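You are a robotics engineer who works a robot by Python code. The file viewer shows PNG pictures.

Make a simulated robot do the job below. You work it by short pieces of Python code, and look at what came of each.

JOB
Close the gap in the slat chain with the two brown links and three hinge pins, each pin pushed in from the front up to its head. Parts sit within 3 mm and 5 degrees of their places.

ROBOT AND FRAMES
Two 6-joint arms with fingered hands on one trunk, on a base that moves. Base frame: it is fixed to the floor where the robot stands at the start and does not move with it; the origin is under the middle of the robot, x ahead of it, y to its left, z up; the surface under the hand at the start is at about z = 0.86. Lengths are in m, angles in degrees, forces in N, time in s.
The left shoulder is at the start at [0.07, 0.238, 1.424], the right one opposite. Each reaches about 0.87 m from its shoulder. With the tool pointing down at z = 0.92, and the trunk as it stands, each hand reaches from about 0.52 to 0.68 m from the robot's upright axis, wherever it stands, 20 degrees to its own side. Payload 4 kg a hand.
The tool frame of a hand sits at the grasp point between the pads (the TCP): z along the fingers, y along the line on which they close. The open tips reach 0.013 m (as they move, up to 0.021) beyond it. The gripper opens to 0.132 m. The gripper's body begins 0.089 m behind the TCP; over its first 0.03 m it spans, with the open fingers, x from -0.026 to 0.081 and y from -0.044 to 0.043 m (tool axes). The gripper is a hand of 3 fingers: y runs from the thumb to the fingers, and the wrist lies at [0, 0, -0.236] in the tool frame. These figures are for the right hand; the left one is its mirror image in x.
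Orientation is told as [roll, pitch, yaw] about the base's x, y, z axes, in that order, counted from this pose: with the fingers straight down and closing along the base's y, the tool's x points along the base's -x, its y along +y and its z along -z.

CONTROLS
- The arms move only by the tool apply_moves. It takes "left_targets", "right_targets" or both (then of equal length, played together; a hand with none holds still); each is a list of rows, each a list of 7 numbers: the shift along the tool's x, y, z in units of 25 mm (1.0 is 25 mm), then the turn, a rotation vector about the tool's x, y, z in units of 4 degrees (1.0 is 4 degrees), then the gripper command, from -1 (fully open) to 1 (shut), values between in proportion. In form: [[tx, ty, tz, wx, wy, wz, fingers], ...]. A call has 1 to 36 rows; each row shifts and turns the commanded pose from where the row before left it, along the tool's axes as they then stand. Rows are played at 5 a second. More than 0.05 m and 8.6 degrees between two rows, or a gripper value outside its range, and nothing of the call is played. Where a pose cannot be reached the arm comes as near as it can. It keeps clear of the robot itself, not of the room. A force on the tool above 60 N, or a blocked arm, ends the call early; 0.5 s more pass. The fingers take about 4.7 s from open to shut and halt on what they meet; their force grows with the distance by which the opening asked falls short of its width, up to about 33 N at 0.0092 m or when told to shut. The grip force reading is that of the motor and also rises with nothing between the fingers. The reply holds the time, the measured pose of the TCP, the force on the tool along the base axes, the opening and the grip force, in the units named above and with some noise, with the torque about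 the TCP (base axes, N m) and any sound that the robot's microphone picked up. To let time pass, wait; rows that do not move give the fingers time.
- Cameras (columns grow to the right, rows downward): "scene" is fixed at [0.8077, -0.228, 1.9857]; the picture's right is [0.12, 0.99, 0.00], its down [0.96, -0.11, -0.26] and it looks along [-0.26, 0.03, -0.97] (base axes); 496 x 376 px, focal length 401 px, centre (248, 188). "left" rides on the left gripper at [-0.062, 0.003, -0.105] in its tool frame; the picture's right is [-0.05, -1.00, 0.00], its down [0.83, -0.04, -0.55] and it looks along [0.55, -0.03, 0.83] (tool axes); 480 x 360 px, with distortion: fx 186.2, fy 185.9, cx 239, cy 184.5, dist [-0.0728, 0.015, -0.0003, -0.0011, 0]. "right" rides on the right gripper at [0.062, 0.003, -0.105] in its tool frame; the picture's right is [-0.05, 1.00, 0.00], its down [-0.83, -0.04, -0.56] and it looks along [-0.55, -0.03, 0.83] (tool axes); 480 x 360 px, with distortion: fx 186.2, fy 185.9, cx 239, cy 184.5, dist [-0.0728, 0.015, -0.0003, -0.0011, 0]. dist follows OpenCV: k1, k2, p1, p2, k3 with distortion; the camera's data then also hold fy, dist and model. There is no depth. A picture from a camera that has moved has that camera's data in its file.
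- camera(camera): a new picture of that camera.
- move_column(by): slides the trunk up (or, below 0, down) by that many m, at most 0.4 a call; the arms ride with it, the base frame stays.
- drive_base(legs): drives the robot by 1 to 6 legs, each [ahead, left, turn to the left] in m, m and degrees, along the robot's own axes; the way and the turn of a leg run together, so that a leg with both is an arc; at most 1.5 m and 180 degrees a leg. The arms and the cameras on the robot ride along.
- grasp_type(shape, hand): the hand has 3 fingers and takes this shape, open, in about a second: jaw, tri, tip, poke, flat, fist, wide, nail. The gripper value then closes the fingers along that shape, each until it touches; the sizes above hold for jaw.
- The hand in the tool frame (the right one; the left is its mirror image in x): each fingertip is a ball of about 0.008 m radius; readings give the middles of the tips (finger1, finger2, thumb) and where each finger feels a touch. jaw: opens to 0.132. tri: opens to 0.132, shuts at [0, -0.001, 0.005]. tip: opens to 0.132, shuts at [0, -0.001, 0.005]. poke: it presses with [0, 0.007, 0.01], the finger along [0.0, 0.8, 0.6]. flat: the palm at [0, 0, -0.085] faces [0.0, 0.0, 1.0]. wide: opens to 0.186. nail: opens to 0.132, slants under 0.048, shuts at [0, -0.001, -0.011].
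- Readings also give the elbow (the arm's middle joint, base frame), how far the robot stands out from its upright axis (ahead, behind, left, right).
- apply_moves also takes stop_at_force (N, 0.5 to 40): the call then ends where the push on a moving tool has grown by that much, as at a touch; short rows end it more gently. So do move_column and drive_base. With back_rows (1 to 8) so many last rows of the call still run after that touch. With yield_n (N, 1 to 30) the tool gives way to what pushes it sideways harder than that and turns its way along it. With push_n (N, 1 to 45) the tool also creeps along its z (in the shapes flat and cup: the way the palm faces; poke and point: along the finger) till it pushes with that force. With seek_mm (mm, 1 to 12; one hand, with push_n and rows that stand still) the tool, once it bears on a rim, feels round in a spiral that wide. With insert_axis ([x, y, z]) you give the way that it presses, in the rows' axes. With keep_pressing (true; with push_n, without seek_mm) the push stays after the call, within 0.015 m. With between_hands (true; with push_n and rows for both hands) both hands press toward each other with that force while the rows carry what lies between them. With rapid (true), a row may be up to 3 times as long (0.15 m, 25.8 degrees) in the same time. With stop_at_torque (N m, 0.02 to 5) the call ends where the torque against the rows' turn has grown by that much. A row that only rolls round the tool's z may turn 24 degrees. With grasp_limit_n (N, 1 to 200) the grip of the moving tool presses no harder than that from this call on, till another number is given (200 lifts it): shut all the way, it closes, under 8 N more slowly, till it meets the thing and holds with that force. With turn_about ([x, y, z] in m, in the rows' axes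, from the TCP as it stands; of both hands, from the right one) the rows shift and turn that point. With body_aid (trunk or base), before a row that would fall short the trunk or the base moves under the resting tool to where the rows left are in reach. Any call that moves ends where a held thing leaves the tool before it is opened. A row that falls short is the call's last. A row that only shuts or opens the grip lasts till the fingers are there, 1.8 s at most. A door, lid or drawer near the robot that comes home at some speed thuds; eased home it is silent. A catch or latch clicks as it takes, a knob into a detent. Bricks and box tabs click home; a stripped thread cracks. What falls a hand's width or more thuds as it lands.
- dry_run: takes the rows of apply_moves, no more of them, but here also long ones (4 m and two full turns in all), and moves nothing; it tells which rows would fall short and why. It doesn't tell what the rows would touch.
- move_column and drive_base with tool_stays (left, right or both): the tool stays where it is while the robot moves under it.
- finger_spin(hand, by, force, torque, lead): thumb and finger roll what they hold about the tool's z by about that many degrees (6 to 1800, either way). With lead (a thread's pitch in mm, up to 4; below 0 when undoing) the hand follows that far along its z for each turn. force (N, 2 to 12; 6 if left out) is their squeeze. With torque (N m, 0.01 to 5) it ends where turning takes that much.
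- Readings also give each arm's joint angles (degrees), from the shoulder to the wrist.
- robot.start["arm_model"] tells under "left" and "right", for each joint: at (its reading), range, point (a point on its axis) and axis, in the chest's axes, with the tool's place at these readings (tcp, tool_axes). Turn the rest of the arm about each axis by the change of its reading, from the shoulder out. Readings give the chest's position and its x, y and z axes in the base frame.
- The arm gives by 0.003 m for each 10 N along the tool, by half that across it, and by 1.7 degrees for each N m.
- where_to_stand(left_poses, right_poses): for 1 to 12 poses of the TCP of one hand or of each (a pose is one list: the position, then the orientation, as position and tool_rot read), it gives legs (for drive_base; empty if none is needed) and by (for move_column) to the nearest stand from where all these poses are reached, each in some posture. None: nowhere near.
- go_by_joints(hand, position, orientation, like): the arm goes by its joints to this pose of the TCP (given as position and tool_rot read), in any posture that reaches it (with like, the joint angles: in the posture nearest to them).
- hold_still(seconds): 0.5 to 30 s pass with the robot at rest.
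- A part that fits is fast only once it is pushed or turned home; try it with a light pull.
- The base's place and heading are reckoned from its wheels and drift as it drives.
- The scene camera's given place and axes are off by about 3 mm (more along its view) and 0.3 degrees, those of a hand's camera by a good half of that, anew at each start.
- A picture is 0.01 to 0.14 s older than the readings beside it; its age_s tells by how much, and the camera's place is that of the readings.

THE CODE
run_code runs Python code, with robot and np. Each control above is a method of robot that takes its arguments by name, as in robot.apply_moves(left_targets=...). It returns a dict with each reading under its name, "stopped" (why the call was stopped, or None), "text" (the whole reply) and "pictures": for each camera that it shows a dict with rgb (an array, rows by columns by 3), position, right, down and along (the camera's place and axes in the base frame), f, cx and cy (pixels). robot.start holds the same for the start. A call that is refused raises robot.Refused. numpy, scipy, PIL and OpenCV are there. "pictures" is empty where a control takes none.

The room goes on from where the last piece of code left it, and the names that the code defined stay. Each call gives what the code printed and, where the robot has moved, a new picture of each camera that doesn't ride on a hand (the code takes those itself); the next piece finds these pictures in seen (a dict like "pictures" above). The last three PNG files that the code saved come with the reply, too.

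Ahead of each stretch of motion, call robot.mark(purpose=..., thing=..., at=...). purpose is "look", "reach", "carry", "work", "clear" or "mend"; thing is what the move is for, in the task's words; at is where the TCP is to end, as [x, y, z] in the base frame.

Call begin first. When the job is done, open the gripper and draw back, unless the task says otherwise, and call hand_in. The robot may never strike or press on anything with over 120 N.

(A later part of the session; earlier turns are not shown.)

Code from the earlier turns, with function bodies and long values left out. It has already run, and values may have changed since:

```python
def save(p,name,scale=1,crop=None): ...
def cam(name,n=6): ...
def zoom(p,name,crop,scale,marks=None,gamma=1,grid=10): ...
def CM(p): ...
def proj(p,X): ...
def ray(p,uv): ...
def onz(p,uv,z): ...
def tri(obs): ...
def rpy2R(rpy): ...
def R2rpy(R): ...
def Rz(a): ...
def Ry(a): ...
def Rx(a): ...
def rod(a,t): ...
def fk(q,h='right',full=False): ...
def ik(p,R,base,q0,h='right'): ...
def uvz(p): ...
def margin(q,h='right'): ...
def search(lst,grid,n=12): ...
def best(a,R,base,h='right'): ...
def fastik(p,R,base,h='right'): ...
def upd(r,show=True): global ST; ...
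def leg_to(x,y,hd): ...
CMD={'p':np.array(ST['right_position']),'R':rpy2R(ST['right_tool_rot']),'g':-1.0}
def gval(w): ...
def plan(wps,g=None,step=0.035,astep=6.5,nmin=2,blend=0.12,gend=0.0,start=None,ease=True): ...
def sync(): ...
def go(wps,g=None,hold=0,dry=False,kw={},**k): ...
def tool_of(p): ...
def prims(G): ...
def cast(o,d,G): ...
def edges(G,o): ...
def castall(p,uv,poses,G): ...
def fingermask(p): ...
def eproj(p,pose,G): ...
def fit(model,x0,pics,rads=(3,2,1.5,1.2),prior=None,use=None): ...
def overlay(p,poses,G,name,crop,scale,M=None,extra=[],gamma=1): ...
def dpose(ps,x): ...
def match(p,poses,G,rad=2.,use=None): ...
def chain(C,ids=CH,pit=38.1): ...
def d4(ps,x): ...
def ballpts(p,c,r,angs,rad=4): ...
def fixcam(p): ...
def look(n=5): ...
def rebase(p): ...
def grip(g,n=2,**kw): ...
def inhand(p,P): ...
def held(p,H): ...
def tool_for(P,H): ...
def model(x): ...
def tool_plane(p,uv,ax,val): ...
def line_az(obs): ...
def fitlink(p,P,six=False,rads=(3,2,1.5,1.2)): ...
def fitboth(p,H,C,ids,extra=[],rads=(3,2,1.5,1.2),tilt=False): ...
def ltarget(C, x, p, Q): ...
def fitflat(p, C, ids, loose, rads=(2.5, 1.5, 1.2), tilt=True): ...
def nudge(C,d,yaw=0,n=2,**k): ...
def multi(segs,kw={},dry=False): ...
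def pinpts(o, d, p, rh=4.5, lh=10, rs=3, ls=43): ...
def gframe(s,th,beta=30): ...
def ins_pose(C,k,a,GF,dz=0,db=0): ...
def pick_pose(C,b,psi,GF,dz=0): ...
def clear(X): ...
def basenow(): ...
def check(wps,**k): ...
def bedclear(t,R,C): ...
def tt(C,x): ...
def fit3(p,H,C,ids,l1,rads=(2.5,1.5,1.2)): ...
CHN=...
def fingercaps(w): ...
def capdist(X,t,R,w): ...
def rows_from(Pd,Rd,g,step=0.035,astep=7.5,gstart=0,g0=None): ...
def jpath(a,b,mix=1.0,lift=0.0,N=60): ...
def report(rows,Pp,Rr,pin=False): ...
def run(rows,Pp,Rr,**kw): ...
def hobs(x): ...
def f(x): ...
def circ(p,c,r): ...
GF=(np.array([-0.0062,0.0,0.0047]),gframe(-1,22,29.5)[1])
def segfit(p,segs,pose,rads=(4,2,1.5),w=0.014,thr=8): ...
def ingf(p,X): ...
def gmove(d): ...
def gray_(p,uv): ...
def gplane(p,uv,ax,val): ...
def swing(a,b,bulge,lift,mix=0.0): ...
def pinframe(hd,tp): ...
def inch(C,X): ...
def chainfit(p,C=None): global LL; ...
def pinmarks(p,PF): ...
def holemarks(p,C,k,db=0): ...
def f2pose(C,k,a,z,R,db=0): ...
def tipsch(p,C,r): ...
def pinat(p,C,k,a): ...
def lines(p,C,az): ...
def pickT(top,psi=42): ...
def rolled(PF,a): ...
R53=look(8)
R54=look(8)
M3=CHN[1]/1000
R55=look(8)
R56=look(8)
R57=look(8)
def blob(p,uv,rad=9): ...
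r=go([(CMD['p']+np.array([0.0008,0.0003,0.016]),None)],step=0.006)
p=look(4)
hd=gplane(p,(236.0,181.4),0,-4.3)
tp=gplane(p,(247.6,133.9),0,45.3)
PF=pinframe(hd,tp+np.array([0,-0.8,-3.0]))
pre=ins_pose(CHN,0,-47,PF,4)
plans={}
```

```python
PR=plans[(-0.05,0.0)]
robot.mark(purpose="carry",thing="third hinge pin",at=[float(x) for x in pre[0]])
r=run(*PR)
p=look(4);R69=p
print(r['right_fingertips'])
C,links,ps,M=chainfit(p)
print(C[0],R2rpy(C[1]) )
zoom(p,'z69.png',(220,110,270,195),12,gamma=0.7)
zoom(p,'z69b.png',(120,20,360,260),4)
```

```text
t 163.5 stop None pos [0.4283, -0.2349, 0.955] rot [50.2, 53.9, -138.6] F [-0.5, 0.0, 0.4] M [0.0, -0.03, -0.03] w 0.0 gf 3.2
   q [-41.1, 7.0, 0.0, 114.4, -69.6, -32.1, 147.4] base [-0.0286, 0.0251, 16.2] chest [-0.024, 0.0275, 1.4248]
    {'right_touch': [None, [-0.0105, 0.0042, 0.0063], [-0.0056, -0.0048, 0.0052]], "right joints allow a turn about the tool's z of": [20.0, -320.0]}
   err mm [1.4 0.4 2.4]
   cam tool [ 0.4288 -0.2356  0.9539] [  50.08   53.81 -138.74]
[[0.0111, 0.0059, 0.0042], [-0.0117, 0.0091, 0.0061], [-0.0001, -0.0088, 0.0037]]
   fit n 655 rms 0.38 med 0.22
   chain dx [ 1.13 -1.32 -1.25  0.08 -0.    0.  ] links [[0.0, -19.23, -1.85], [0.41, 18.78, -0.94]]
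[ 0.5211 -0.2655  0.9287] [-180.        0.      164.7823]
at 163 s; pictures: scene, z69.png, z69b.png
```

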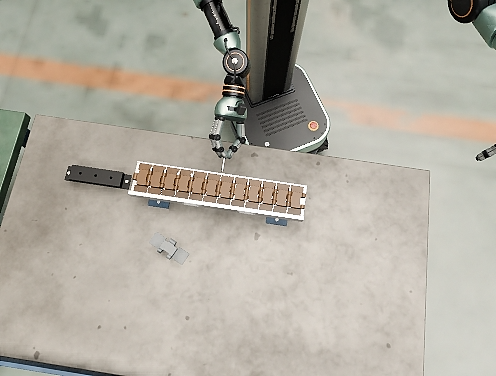

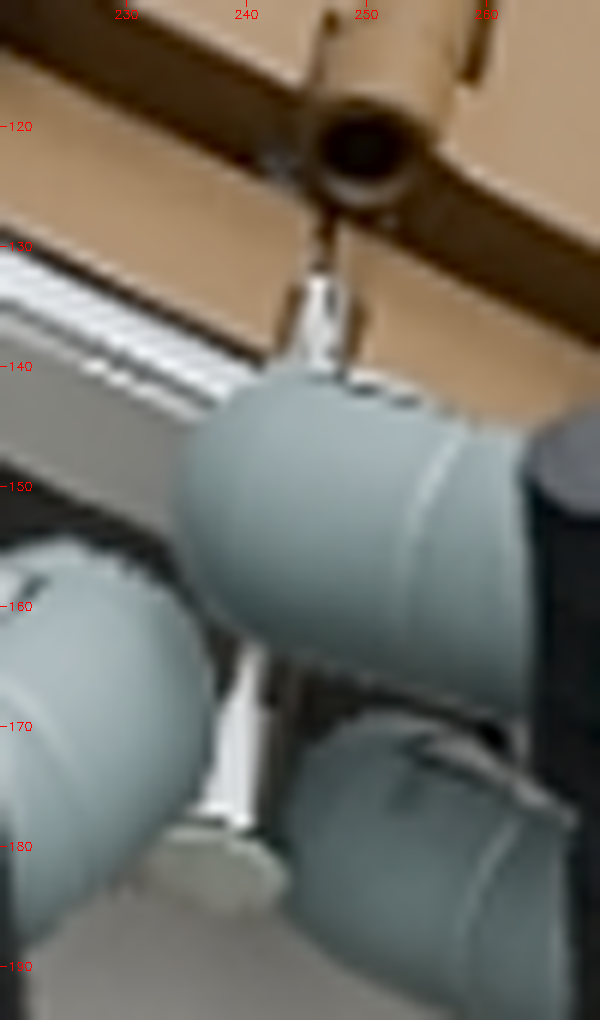

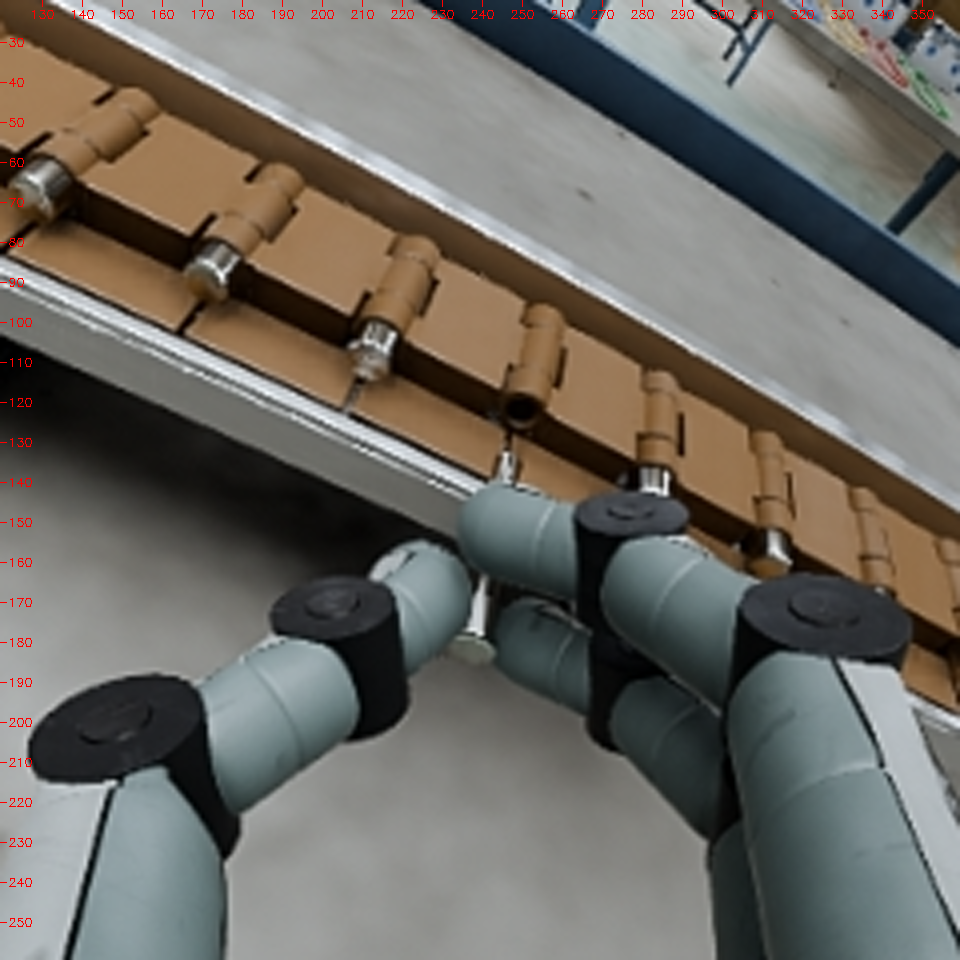

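```python
hd=gplane(p,(237.0,182.0),0,-4.3);tp=gplane(p,(246.6,135.4),0,45.3)
print(hd,tp)
PF=pinframe(hd,tp)
print('held',[inch(C,x).round(1) for x in held(p,PF)] if isinstance(held(p,PF),(list,tuple)) else held(p,PF))
print(tipsch(p,C,r))
PFr=rolled(PF,2)
tg=ins_pose(C,0,-29,PFr,0.8)
print(tg[0],R2rpy(tg[1]), (C[1].T@(tg[0]-p['t'])*1000).round(1))
zoom(p,'z69.png',(232,112,262,146),26,marks=[(246.6,135.4)],gamma=0.8)
```

```text
[-4.3    -0.7326 -2.032 ] [45.3     0.2595 -0.856 ]
held [array([-46.3,   2.3,  17.4]), array([[  303.1,   602. ,  -948.1],
       [-1055.2,   995.2,  -927.5],
       [ -555. ,   127.7,    71.1]])]
   tips [[-88.3, 4.9, 35.2], [-93.4, -9.1, 17.5], [-95.3, 12.2, 19.7]] F2 [-95.2  -5.9  16. ]
None
[ 0.4455 -0.2414  0.9484] [  46.7376   54.6133 -143.0081] [17.6 -1.1 -5.5]
at 163 s; pictures: z69.png
```

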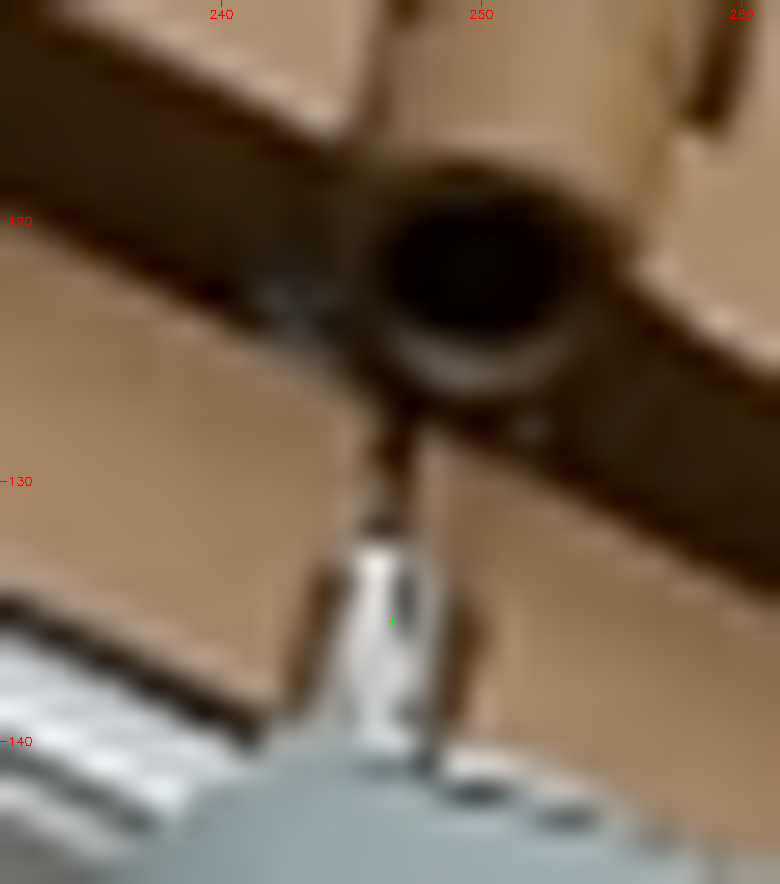

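```python
def holepos(p,C,px,a=-21.2):
    # two points on the pixel ray via grasp-frame planes
    P=[]
    for d in (20.,60.):
        g=gplane(p,px,0,d)
        X=p['t']+p['R']@(GF[0]+GF[1]@g/1000)
        P.append(inch(C,X))
    s=(a-P[0][0])/(P[1][0]-P[0][0])
    return P[0]+s*(P[1]-P[0])
print('hole',holepos(p,C,(249.6,121.6)))
rebase(p)
robot.mark(purpose="work",thing="third hinge pin",at=[float(x) for x in ins_pose(C,0,13,PFr,0.8)[0]])
r=go([tg],step=0.005,kw=dict(stop_at_force=3))
p=look(4);R70=p
C,links,ps,M=chainfit(p)
print(inch(C,held(p,PF)[0]));tipsch(p,C,r)
zoom(p,'z70.png',(232,112,262,146),26,marks=[(246.6,135.4)],gamma=0.8)
zoom(p,'z70b.png',(220,110,270,195),10,gamma=0.7)
```

```text
hole [-21.2      0.9129  11.8056]
t 165.6 stop None pos [0.4446, -0.2428, 0.9491] rot [46.9, 54.9, -143.2] F [0.1, 0.3, 0.5] M [0.01, 0.01, -0.02] w 0.0 gf 3.6
   q [-38.0, 9.1, 0.0, 112.6, -64.4, -33.8, 146.8] base [-0.0286, 0.0251, 16.2] chest [-0.0239, 0.0274, 1.4248]
    {'right_touch': [None, [-0.0098, 0.0042, 0.007], [-0.0053, -0.0058, 0.0044]], "right joints allow a turn about the tool's z of": [20.0, -320.0]}
   rows 6 err mm [-0.9 -1.4  0.7]
   cam tool [ 0.446  -0.2412  0.947 ] [  46.71   54.97 -143.09]
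   fit n 713 rms 0.37 med 0.24
   chain dx [ 0.58  0.25 -1.96  0.13  0.   -0.  ] links [[0.08, -19.24, -0.85], [0.74, 18.7, 0.81]]
[-27.9858  -1.2409  10.3084]
   tips [[-69.6, 2.0, 28.9], [-75.3, -11.2, 10.8], [-76.6, 10.0, 13.8]] F2 [-77.1  -7.9   9.4]
at 166 s; pictures: scene, z70.png, z70b.png
```

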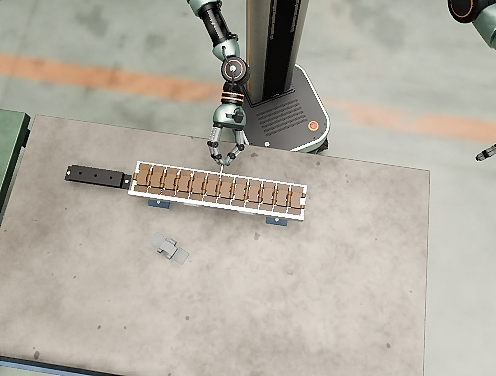

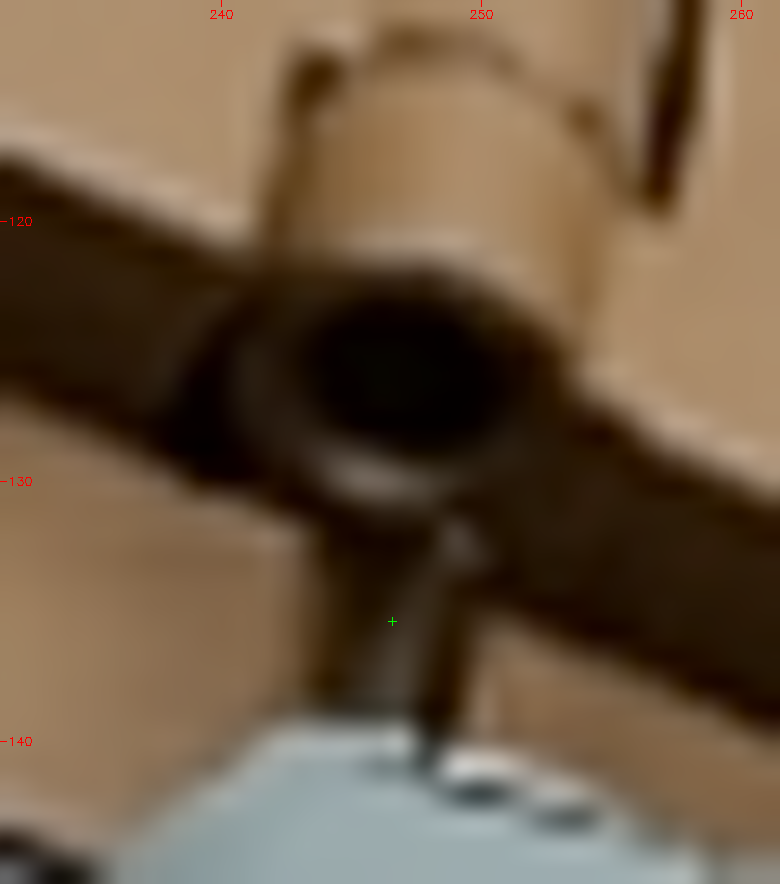

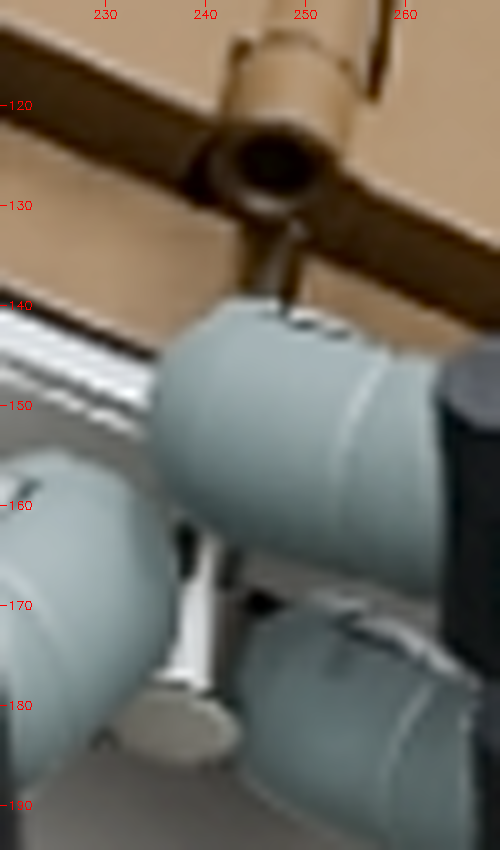

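```python
print('hole',holepos(p,C,(247.2,125.8)))
C53=chainfit(R53)[0]
zoom(R53,'z53.png',(232,118,262,152),20,gamma=0.8)
# overlay of model knuckle face circle
def circ(p,C,k,a,rad,z=10,n=24):
    pts=[C[0]+C[1]@np.array([a,k*38.1+rad*np.cos(t),z+rad*np.sin(t)])/1000 for t in np.linspace(0,2*np.pi,n,endpoint=False)]
    return pts
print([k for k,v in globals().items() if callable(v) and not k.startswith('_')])
```

```text
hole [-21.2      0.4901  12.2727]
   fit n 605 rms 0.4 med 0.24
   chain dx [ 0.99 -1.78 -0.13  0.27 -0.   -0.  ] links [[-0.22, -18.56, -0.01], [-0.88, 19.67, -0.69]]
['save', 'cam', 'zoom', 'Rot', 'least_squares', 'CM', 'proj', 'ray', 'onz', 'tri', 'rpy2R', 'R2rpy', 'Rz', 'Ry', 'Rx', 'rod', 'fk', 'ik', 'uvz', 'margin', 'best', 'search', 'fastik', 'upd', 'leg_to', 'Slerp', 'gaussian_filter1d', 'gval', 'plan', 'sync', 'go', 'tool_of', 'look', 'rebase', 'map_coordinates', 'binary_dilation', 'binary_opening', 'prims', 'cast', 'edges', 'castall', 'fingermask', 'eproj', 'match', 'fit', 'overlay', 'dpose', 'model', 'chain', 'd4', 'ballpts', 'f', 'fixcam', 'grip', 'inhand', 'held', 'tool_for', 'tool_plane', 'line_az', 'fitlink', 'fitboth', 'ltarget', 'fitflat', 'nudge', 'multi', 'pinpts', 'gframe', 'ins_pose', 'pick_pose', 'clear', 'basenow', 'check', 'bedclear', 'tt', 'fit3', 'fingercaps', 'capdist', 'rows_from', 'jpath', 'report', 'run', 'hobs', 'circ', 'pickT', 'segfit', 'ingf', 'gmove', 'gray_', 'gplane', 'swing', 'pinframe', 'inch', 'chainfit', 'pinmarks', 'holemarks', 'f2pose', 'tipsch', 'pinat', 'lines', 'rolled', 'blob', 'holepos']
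at 166 s; pictures: z53.png
```

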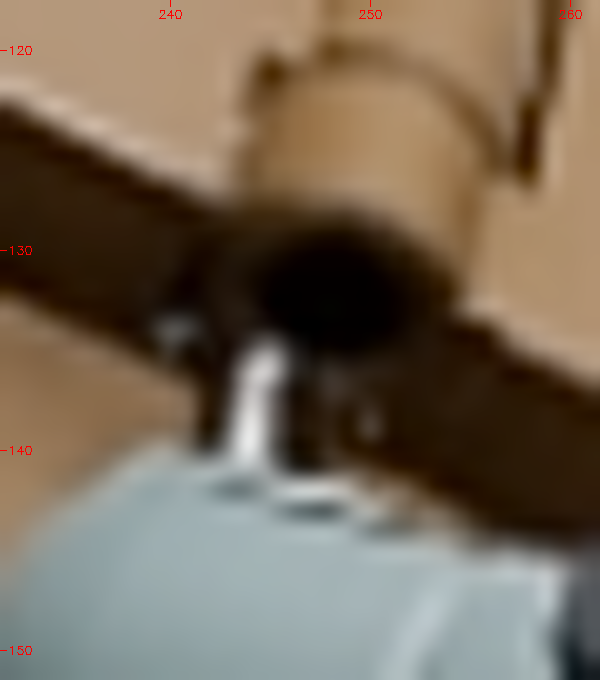

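```python
print('hole53',holepos(R53,C53,(248.0,132.1))-[0,38.1,0])
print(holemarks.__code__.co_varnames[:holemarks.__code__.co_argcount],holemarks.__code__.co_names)
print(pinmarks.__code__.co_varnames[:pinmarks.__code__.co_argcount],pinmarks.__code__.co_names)
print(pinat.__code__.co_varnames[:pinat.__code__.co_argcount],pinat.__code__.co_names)
for k in (53,54,55):
    q=globals()['R%d'%k];Cq=chainfit(q)[0]
    print(k,'grasp pt',inch(Cq,q['t']+q['R']@GF[0]).round(1),R2rpy(q['R']).round(1))
print('now',inch(C,p['t']+p['R']@GF[0]).round(1))
try:
    mk=list(holemarks(p,C,0))+list(pinmarks(p,PF))
    zoom(p,'z70.png',(232,112,262,146),26,marks=mk,gamma=0.6)
except Exception as e: print(e)
```

```text
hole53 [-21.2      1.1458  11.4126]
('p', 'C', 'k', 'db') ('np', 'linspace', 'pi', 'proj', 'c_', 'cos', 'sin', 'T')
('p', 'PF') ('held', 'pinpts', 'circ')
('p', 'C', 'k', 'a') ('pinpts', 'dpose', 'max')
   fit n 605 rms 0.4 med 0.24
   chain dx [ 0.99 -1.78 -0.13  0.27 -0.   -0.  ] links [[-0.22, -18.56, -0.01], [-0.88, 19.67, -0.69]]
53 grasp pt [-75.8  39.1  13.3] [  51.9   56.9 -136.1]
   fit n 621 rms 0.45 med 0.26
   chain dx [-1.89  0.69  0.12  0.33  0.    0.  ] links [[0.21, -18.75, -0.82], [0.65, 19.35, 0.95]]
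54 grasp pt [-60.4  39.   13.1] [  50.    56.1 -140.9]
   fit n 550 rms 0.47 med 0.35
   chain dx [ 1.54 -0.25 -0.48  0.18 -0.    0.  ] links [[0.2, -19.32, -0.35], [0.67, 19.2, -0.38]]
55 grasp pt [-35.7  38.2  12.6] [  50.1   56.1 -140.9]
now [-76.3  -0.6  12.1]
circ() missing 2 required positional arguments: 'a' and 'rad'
at 166 s; pictures: none, as the robot has not moved
```

```python
rebase(p);p0=CMD['p'].copy()
r=multi([dict(wps=[(p0+M3@[2.5,1.7,1.4],None)],nmin=2,ease=False),dict(wps=[(p0+M3@[15,1.7,1.4],None)],step=0.0025,ease=False)],kw=dict(stop_at_force=3))
p=look(4);R71=p
C,links,ps,M=chainfit(p)
print(inch(C,held(p,PF)[0]),'grasp pt',inch(C,p['t']+p['R']@GF[0]).round(1));tipsch(p,C,r)
zoom(p,'z71b.png',(220,110,270,195),10,gamma=0.7)
zoom(R54,'z54b.png',(220,110,270,195),10,gamma=0.7)
s=cam('scene',4);zoom(s,'s71.png',(180,140,270,215),10)
```

```text
t 167.7 stop None pos [0.4604, -0.2452, 0.95] rot [46.9, 54.9, -143.1] F [0.3, -0.5, -0.1] M [0.01, -0.03, -0.01] w 0.0 gf 2.9
   q [-35.9, 10.7, 0.0, 111.8, -61.4, -34.6, 145.0] base [-0.0286, 0.0251, 16.2] chest [-0.0238, 0.0274, 1.4248]
    {'right_touch': [None, [-0.0104, 0.004, 0.0074], [-0.0055, -0.0044, 0.005]], "right joints allow a turn about the tool's z of": [20.0, -310.0]}
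   rows 8 err mm [-0.5 -1.7  1.6]
   cam tool [ 0.4592 -0.2449  0.9501] [  46.76   54.88 -143.13]
   fit n 609 rms 0.42 med 0.31
   chain dx [-0.46 -0.98 -0.25  0.13  0.   -0.  ] links [[0.29, -19.18, -0.09], [0.3, 18.77, -0.58]]
[-13.186   -0.2083  11.6746] grasp pt [-61.5   0.5  13.5]
   tips [[-54.8, 3.1, 30.3], [-60.5, -10.1, 12.2], [-61.7, 11.1, 15.2]] F2 [-62.3  -6.8  10.8]
at 168 s; pictures: scene, z71b.png, z54b.png, s71.png
```

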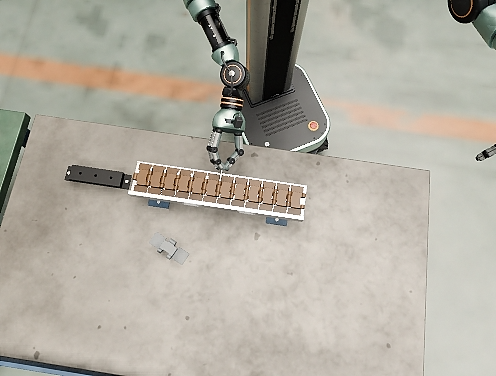

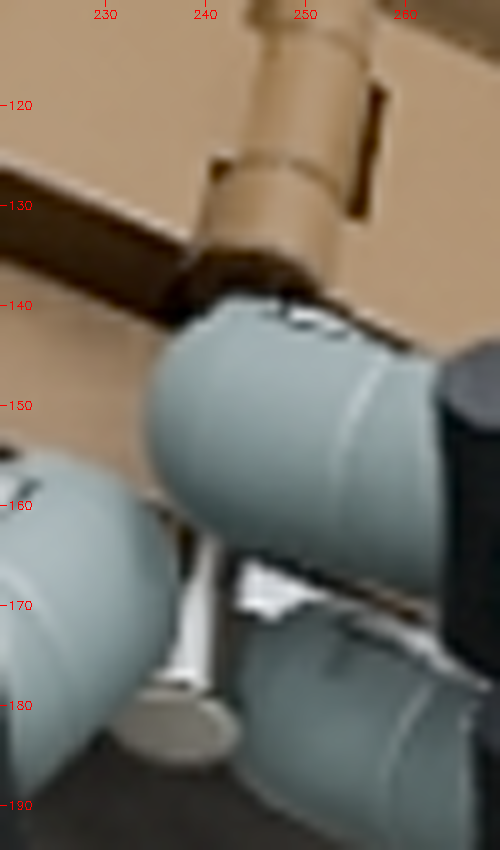

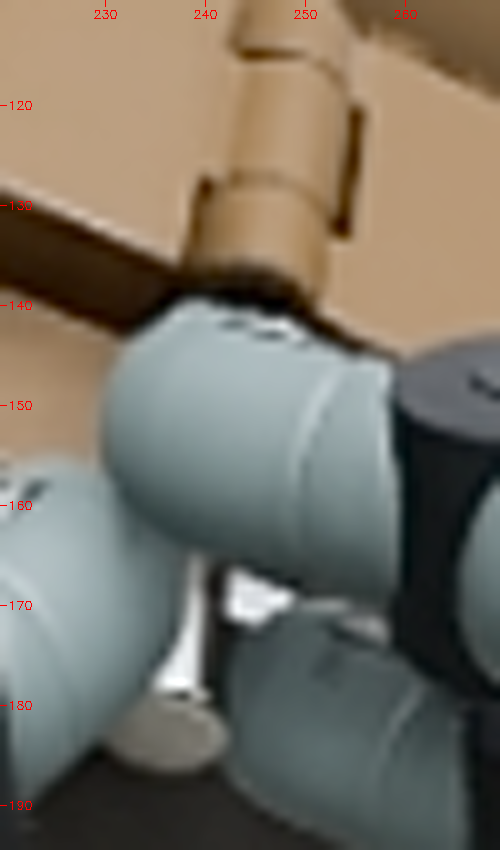

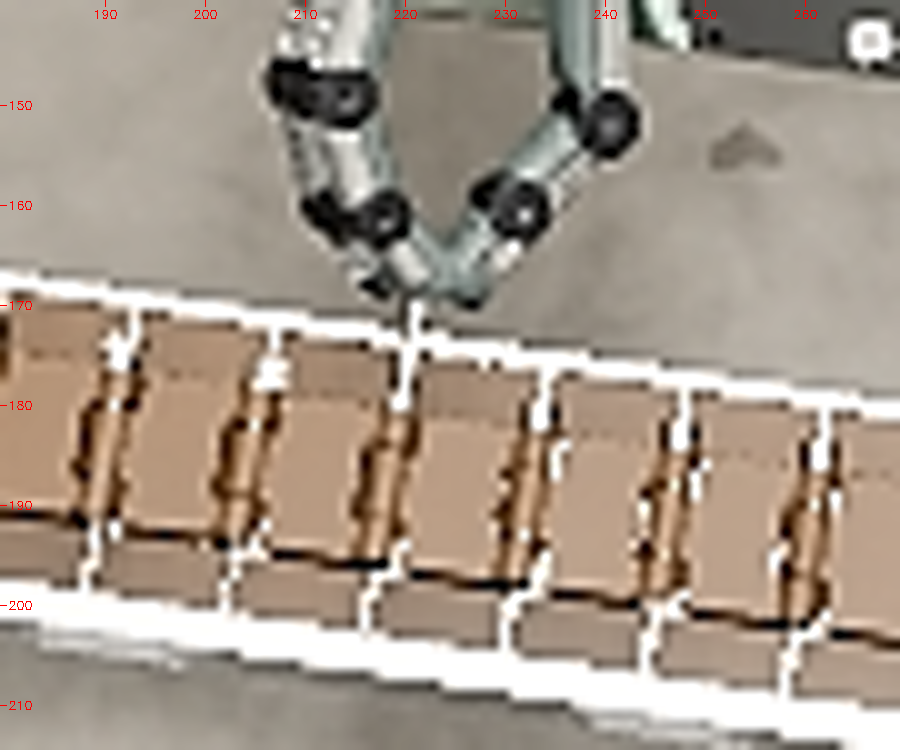

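```python
rebase(p);p0=CMD['p'].copy()
r=go([(p0+M3@[26,0,0.2],None)],step=0.003,kw=dict(stop_at_force=4))
p=look(4);R72=p
C,links,ps,M=chainfit(p)
print(inch(C,held(p,PF)[0]),'grasp pt',inch(C,p['t']+p['R']@GF[0]).round(1));tipsch(p,C,r)
zoom(p,'z72b.png',(220,110,270,200),10,gamma=0.7)
zoom(R55,'z55b.png',(220,110,270,200),10,gamma=0.7)
s=cam('scene',4);zoom(s,'s72.png',(180,140,270,215),10)
```

```text
t 170.3 stop None pos [0.4859, -0.2501, 0.9515] rot [46.9, 54.9, -143.2] F [-0.8, -0.5, -0.4] M [0.01, 0.05, 0.01] w 0.0 gf 3.3
   q [-32.1, 13.1, 0.0, 109.6, -56.9, -35.5, 142.8] base [-0.0286, 0.0251, 16.2] chest [-0.0238, 0.0274, 1.4248]
    {'right_touch': [None, [-0.0104, 0.0042, 0.0069], [-0.0048, -0.0046, 0.0049]], "right joints allow a turn about the tool's z of": [30.0, -310.0]}
   rows 11 err mm [1.6 1.6 1.2]
   cam tool [ 0.4843 -0.2505  0.9512] [  46.66   54.95 -143.2 ]
   fit n 557 rms 0.45 med 0.29
   chain dx [-0.72 -1.03  0.31  0.06 -0.   -0.  ] links [[0.97, -18.69, -1.11], [0.29, 19.35, -0.09]]
[12.7324  0.9639 12.1924] grasp pt [-35.5   1.6  14. ]
   tips [[-28.9, 4.2, 30.8], [-34.6, -9.0, 12.7], [-35.8, 12.2, 15.7]] F2 [-36.4  -5.7  11.3]
at 171 s; pictures: scene, z72b.png, z55b.png, s72.png
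```

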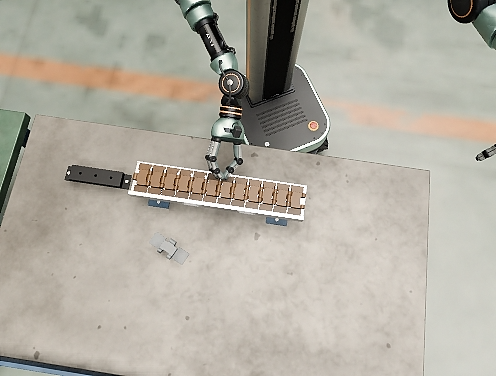

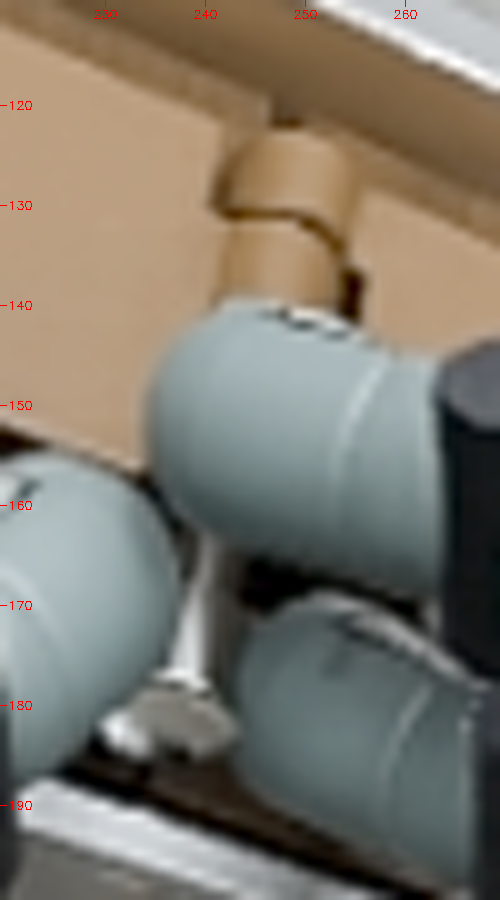

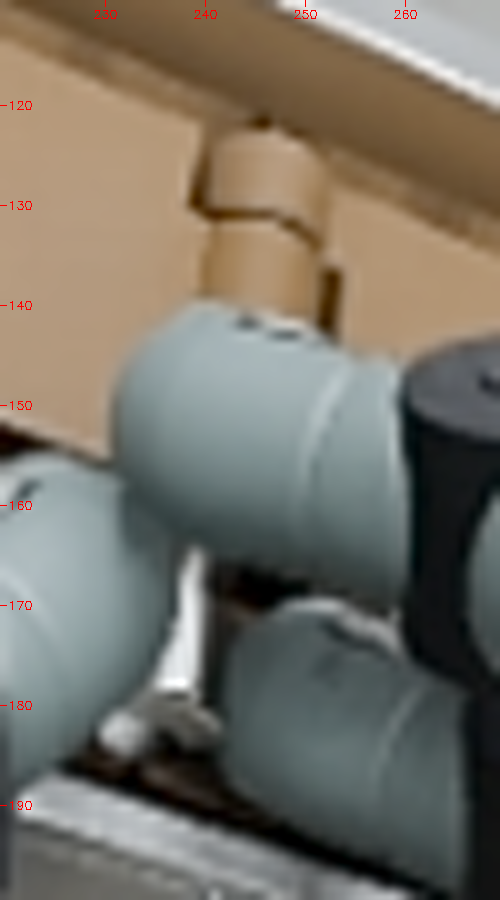

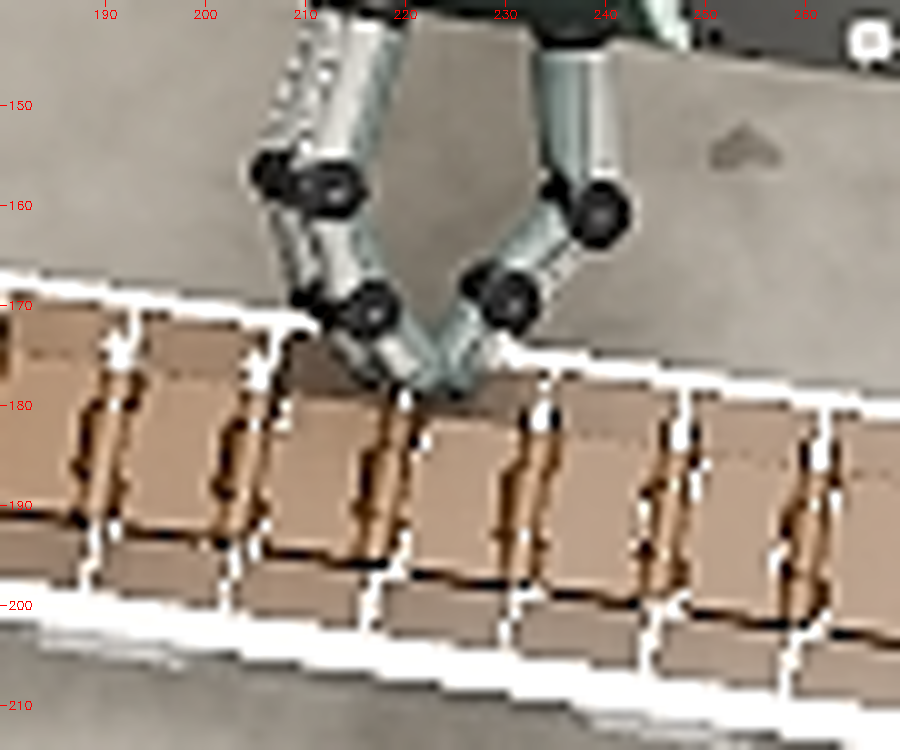

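```python
rebase(p);p0=CMD['p'].copy()
Rq=rpy2R([52.2,59.3,-139.7])
tq=f2pose(C,0,-53,12.8,Rq,-1.2)
robot.mark(purpose="work",thing="third hinge pin",at=[float(x) for x in tq[0]+M3@[15,0,0]])
r=multi([dict(wps=[(p0+M3@[-0.3,-0.5,1.6],None)],g=gval(0.013),nmin=2,ease=False,hold=1),
         dict(wps=[(p0+M3@[-15,0,3.5],None)],step=0.006,ease=False),
         dict(wps=[tq],g=1.0,nmin=3,ease=False)],kw=dict(grasp_limit_n=6.5))
p=look(4);R73=p
C,links,ps,M=chainfit(p)
tipsch(p,C,r)
zoom(p,'z73b.png',(220,110,270,200),10,gamma=0.7)
zoom(R56,'z56b.png',(220,110,270,200),10,gamma=0.7)
C56=chainfit(R56)[0];tipsch(R56,C56,r)
s=cam('scene',4);zoom(s,'s73.png',(180,140,270,215),10)
```

```text
t 174.4 stop None pos [0.4694, -0.2415, 0.9534] rot [52.7, 59.1, -139.2] F [-0.1, -0.1, 0.5] M [-0.04, -0.02, -0.02] w 0.0 gf 3.2
   q [-34.0, 8.6, 0.0, 107.8, -74.4, -33.1, 157.0] base [-0.0286, 0.0251, 16.2] chest [-0.0239, 0.0274, 1.4248]
    {"right joints allow a turn about the tool's z of": [10.0, -330.0]}
   rows 9 err mm [0.7 0.4 0.6]
   cam tool [ 0.4696 -0.2414  0.952 ] [  52.45   59.03 -139.33]
   fit n 538 rms 0.46 med 0.31
   chain dx [-0.4   0.14 -0.81  0.14 -0.   -0.  ] links [[1.27, -18.75, 0.37], [0.15, 19.35, 0.29]]
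   tips [[-45.4, 8.9, 32.6], [-52.2, -1.1, 13.2], [-52.2, 11.2, 19.7]] F2 [-52.6  -1.6  13.1]
   fit n 558 rms 0.44 med 0.31
   chain dx [-1.49 -1.12 -0.81  0.32  0.    0.  ] links [[0.67, -18.86, -0.88], [0.16, 19.13, 0.07]]
   tips [[-46.1, 47.3, 32.0], [-52.9, 37.4, 12.5], [-52.9, 49.6, 19.0]] F2 [-53.2  36.8  12.4]
at 175 s; pictures: scene, z73b.png, z56b.png, s73.png
```

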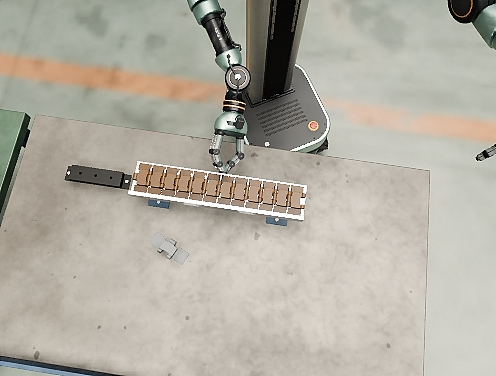

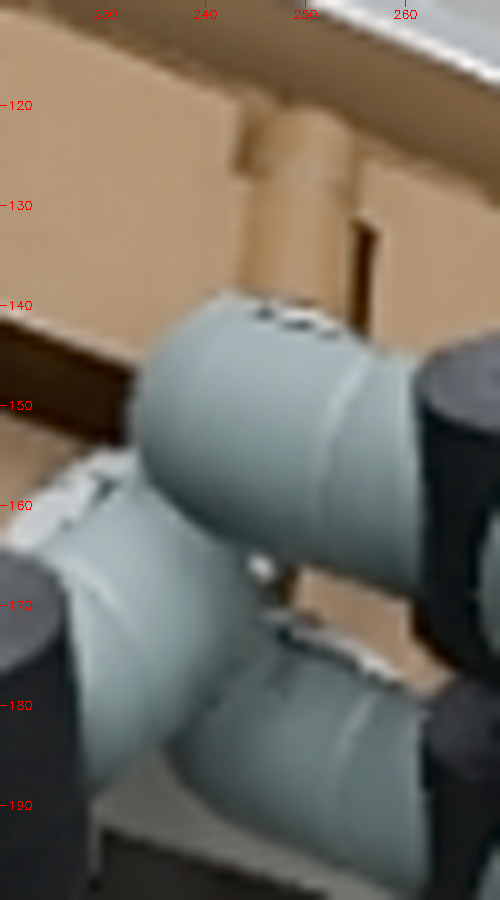

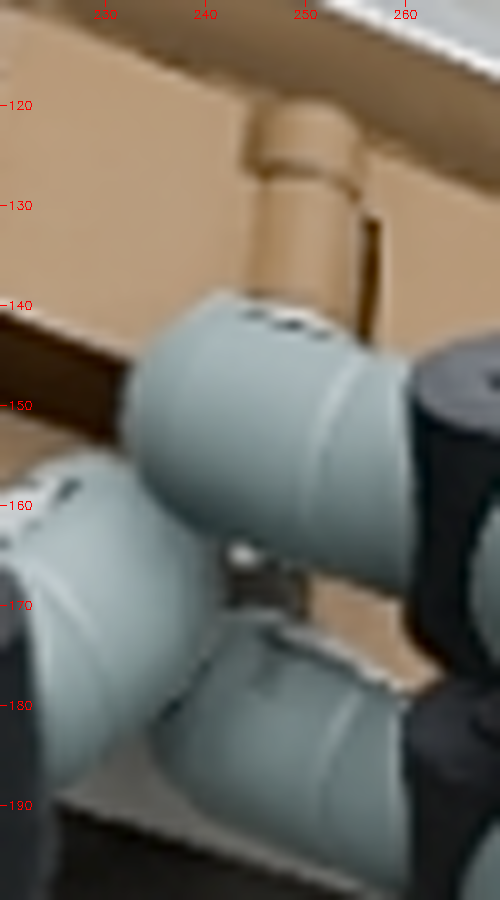

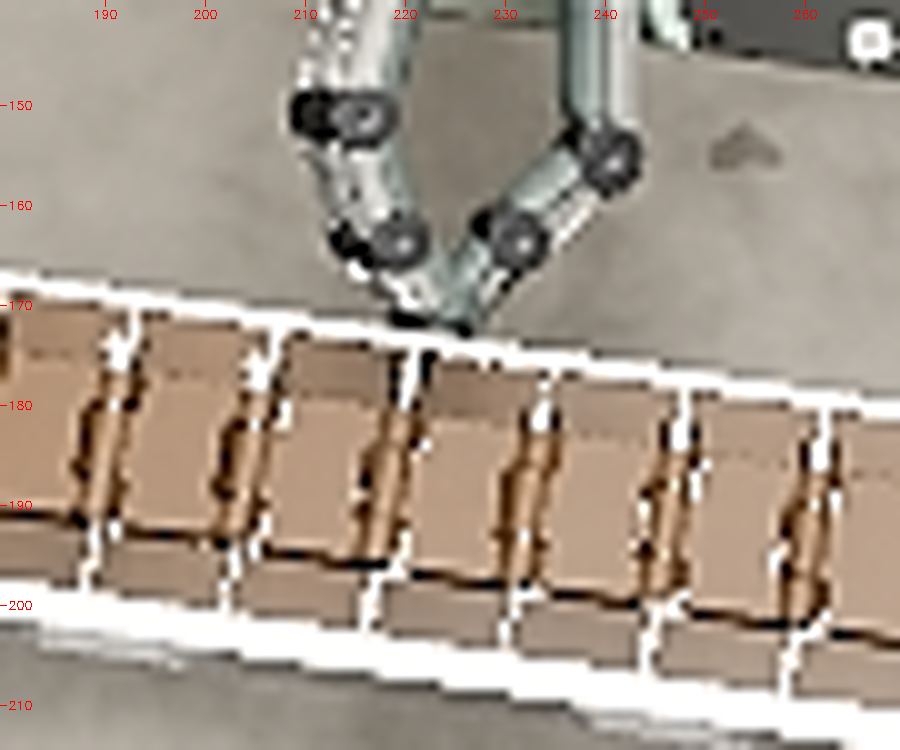

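```python
rebase(p);p0=CMD['p'].copy()
r=multi([dict(wps=[(p0+M3@[5,0.3,0.3],None)],nmin=2,ease=False),dict(wps=[(p0+M3@[21.5,0.2,0.3],None)],step=0.0022,ease=False,hold=1)],kw=dict(stop_at_force=14))
print([l for l in r['text'].split('\n') if 'sound' in l or 'heard' in l or 'click' in l])
p=look(4);R74=p
C,links,ps,M=chainfit(p)
tipsch(p,C,r)
print('F in chain',(C[1].T@np.array(r['right_ft_force'])).round(1))
zoom(p,'z74b.png',(220,110,270,200),10,gamma=0.7)
zoom(R57,'z57b.png',(220,110,270,200),10,gamma=0.7)
C57=chainfit(R57)[0];tipsch(R57,C57,r)
s=cam('scene',4);zoom(s,'s74.png',(180,140,270,215),10)
```

```text
t 177.2 stop None pos [0.4867, -0.2469, 0.9543] rot [52.6, 58.8, -139.3] F [-7.7, 1.1, 1.2] M [-0.06, 0.04, -0.04] w 0.0 gf 3.0
   q [-31.3, 10.7, 0.0, 106.3, -70.3, -33.7, 154.6] base [-0.0287, 0.0251, 16.1] chest [-0.0271, 0.0276, 1.4242]
    {'right_touch': [None, [-0.0065, 0.001, 0.0096], None], "right joints allow a turn about the tool's z of": [10.0, -320.0]}
   rows 11 err mm [-3.7 -0.1  2. ]
[]
   cam tool [ 0.4857 -0.248   0.9521] [  52.62   58.78 -139.34]
   fit n 481 rms 0.48 med 0.32
   chain dx [ 0.27 -0.47 -1.22  0.14  0.   -0.  ] links [[-0.2, -18.17, -4.58], [0.28, 19.34, -0.92]]
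   tips [[-28.8, 7.4, 33.1], [-38.6, -2.5, 13.5], [-34.4, 10.0, 20.5]] F2 [-36.   -3.2  13.7]
F in chain [-7.7 -1.   1.2]
   fit n 487 rms 0.5 med 0.35
   chain dx [-0.46 -0.3  -0.24  0.26  0.    0.  ] links [[26.03, -20.24, -7.75], [3.11, 17.84, 7.45]]
   tips [[-27.3, 47.0, 33.5], [-37.1, 37.2, 13.7], [-32.9, 49.6, 20.9]] F2 [-34.5  36.5  14. ]
at 177 s; pictures: scene, z74b.png, z57b.png, s74.png
```

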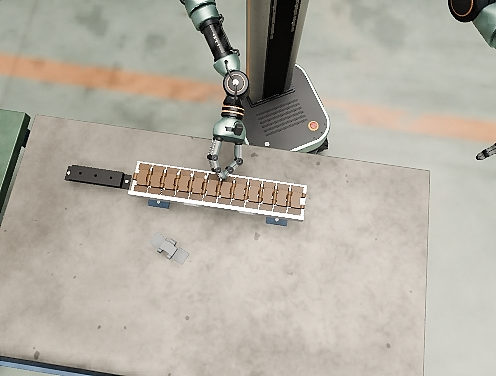

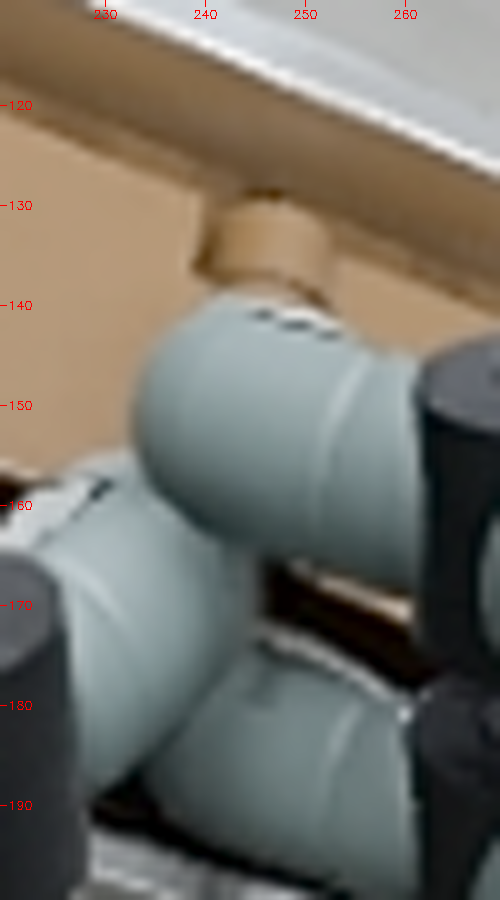

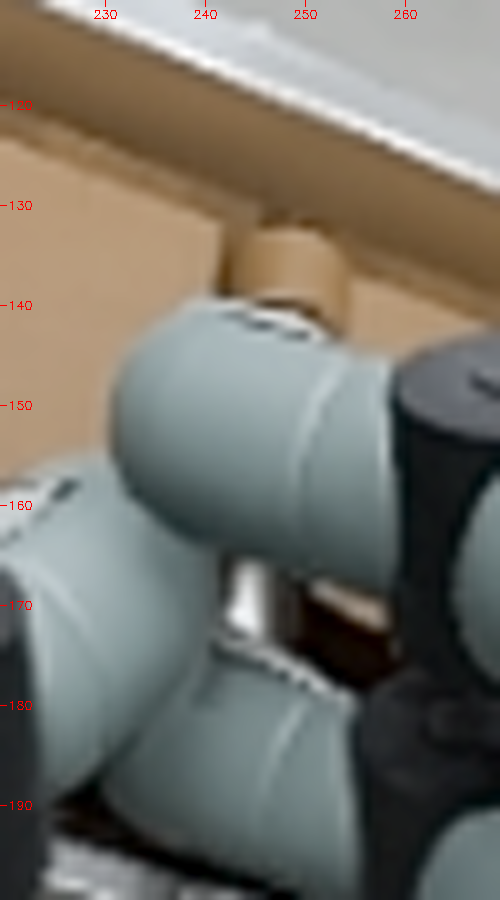

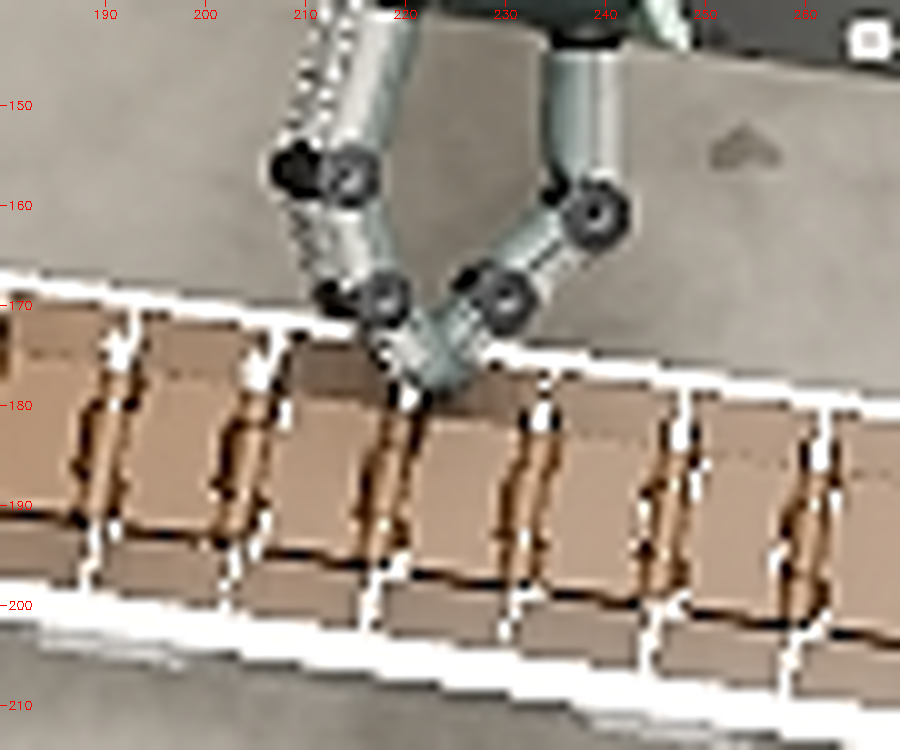

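```python
p0=CMD['p'].copy()
robot.mark(purpose="clear",thing="third hinge pin",at=[float(x) for x in p0+M3@[-44,-6,8]])
r=multi([dict(wps=[(p0+M3@[-12,1,1],None)],nmin=2,ease=False),dict(wps=[(p0+M3@[-44,-6,8],None)],g=gval(0.03),nmin=4,ease=False)])
p=look(6);R75=p
C,links,ps,M=chainfit(p)
tipsch(p,C,r)
zoom(p,'z75.png',(150,70,340,190),6,gamma=0.8)
mk=[]
for k in (-1,0,1,2):
    try: mk+=list(pinat(p,C,k,-21.2))
    except Exception as e: print(e)
zoom(p,'z75m.png',(150,90,310,190),8,marks=mk,gamma=0.8)
s=cam('scene',6);zoom(s,'s75.png',(180,160,270,215),12)
```

```text
t 179.0 stop None pos [0.4461, -0.2398, 0.9615] rot [52.7, 59.0, -139.1] F [0.2, 0.8, -0.3] M [0.0, -0.02, 0.0] w 0.0287 gf 0.0
   q [-38.3, 7.5, 0.0, 111.5, -76.5, -33.1, 158.0] base [-0.0286, 0.0251, 16.2] chest [-0.0247, 0.0265, 1.4243]
    {"right joints allow a turn about the tool's z of": [10.0, -330.0]}
   rows 6 err mm [-0.3  1.2  1.2]
   cam tool [ 0.4454 -0.2413  0.9606] [  52.6    58.98 -139.09]
   fit n 522 rms 0.38 med 0.24
   chain dx [ 0.25 -0.36 -1.41  0.   -0.    0.  ] links [[0.6, -19.3, -0.93], [0.89, 19.0, 0.2]]
   tips [[-67.8, -12.2, 50.0], [-74.1, -24.0, 29.4], [-77.6, 23.7, 21.2]] F2 [-76.6  -7.5  22.3]
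at 179 s; pictures: scene, z75.png, z75m.png, s75.png
```

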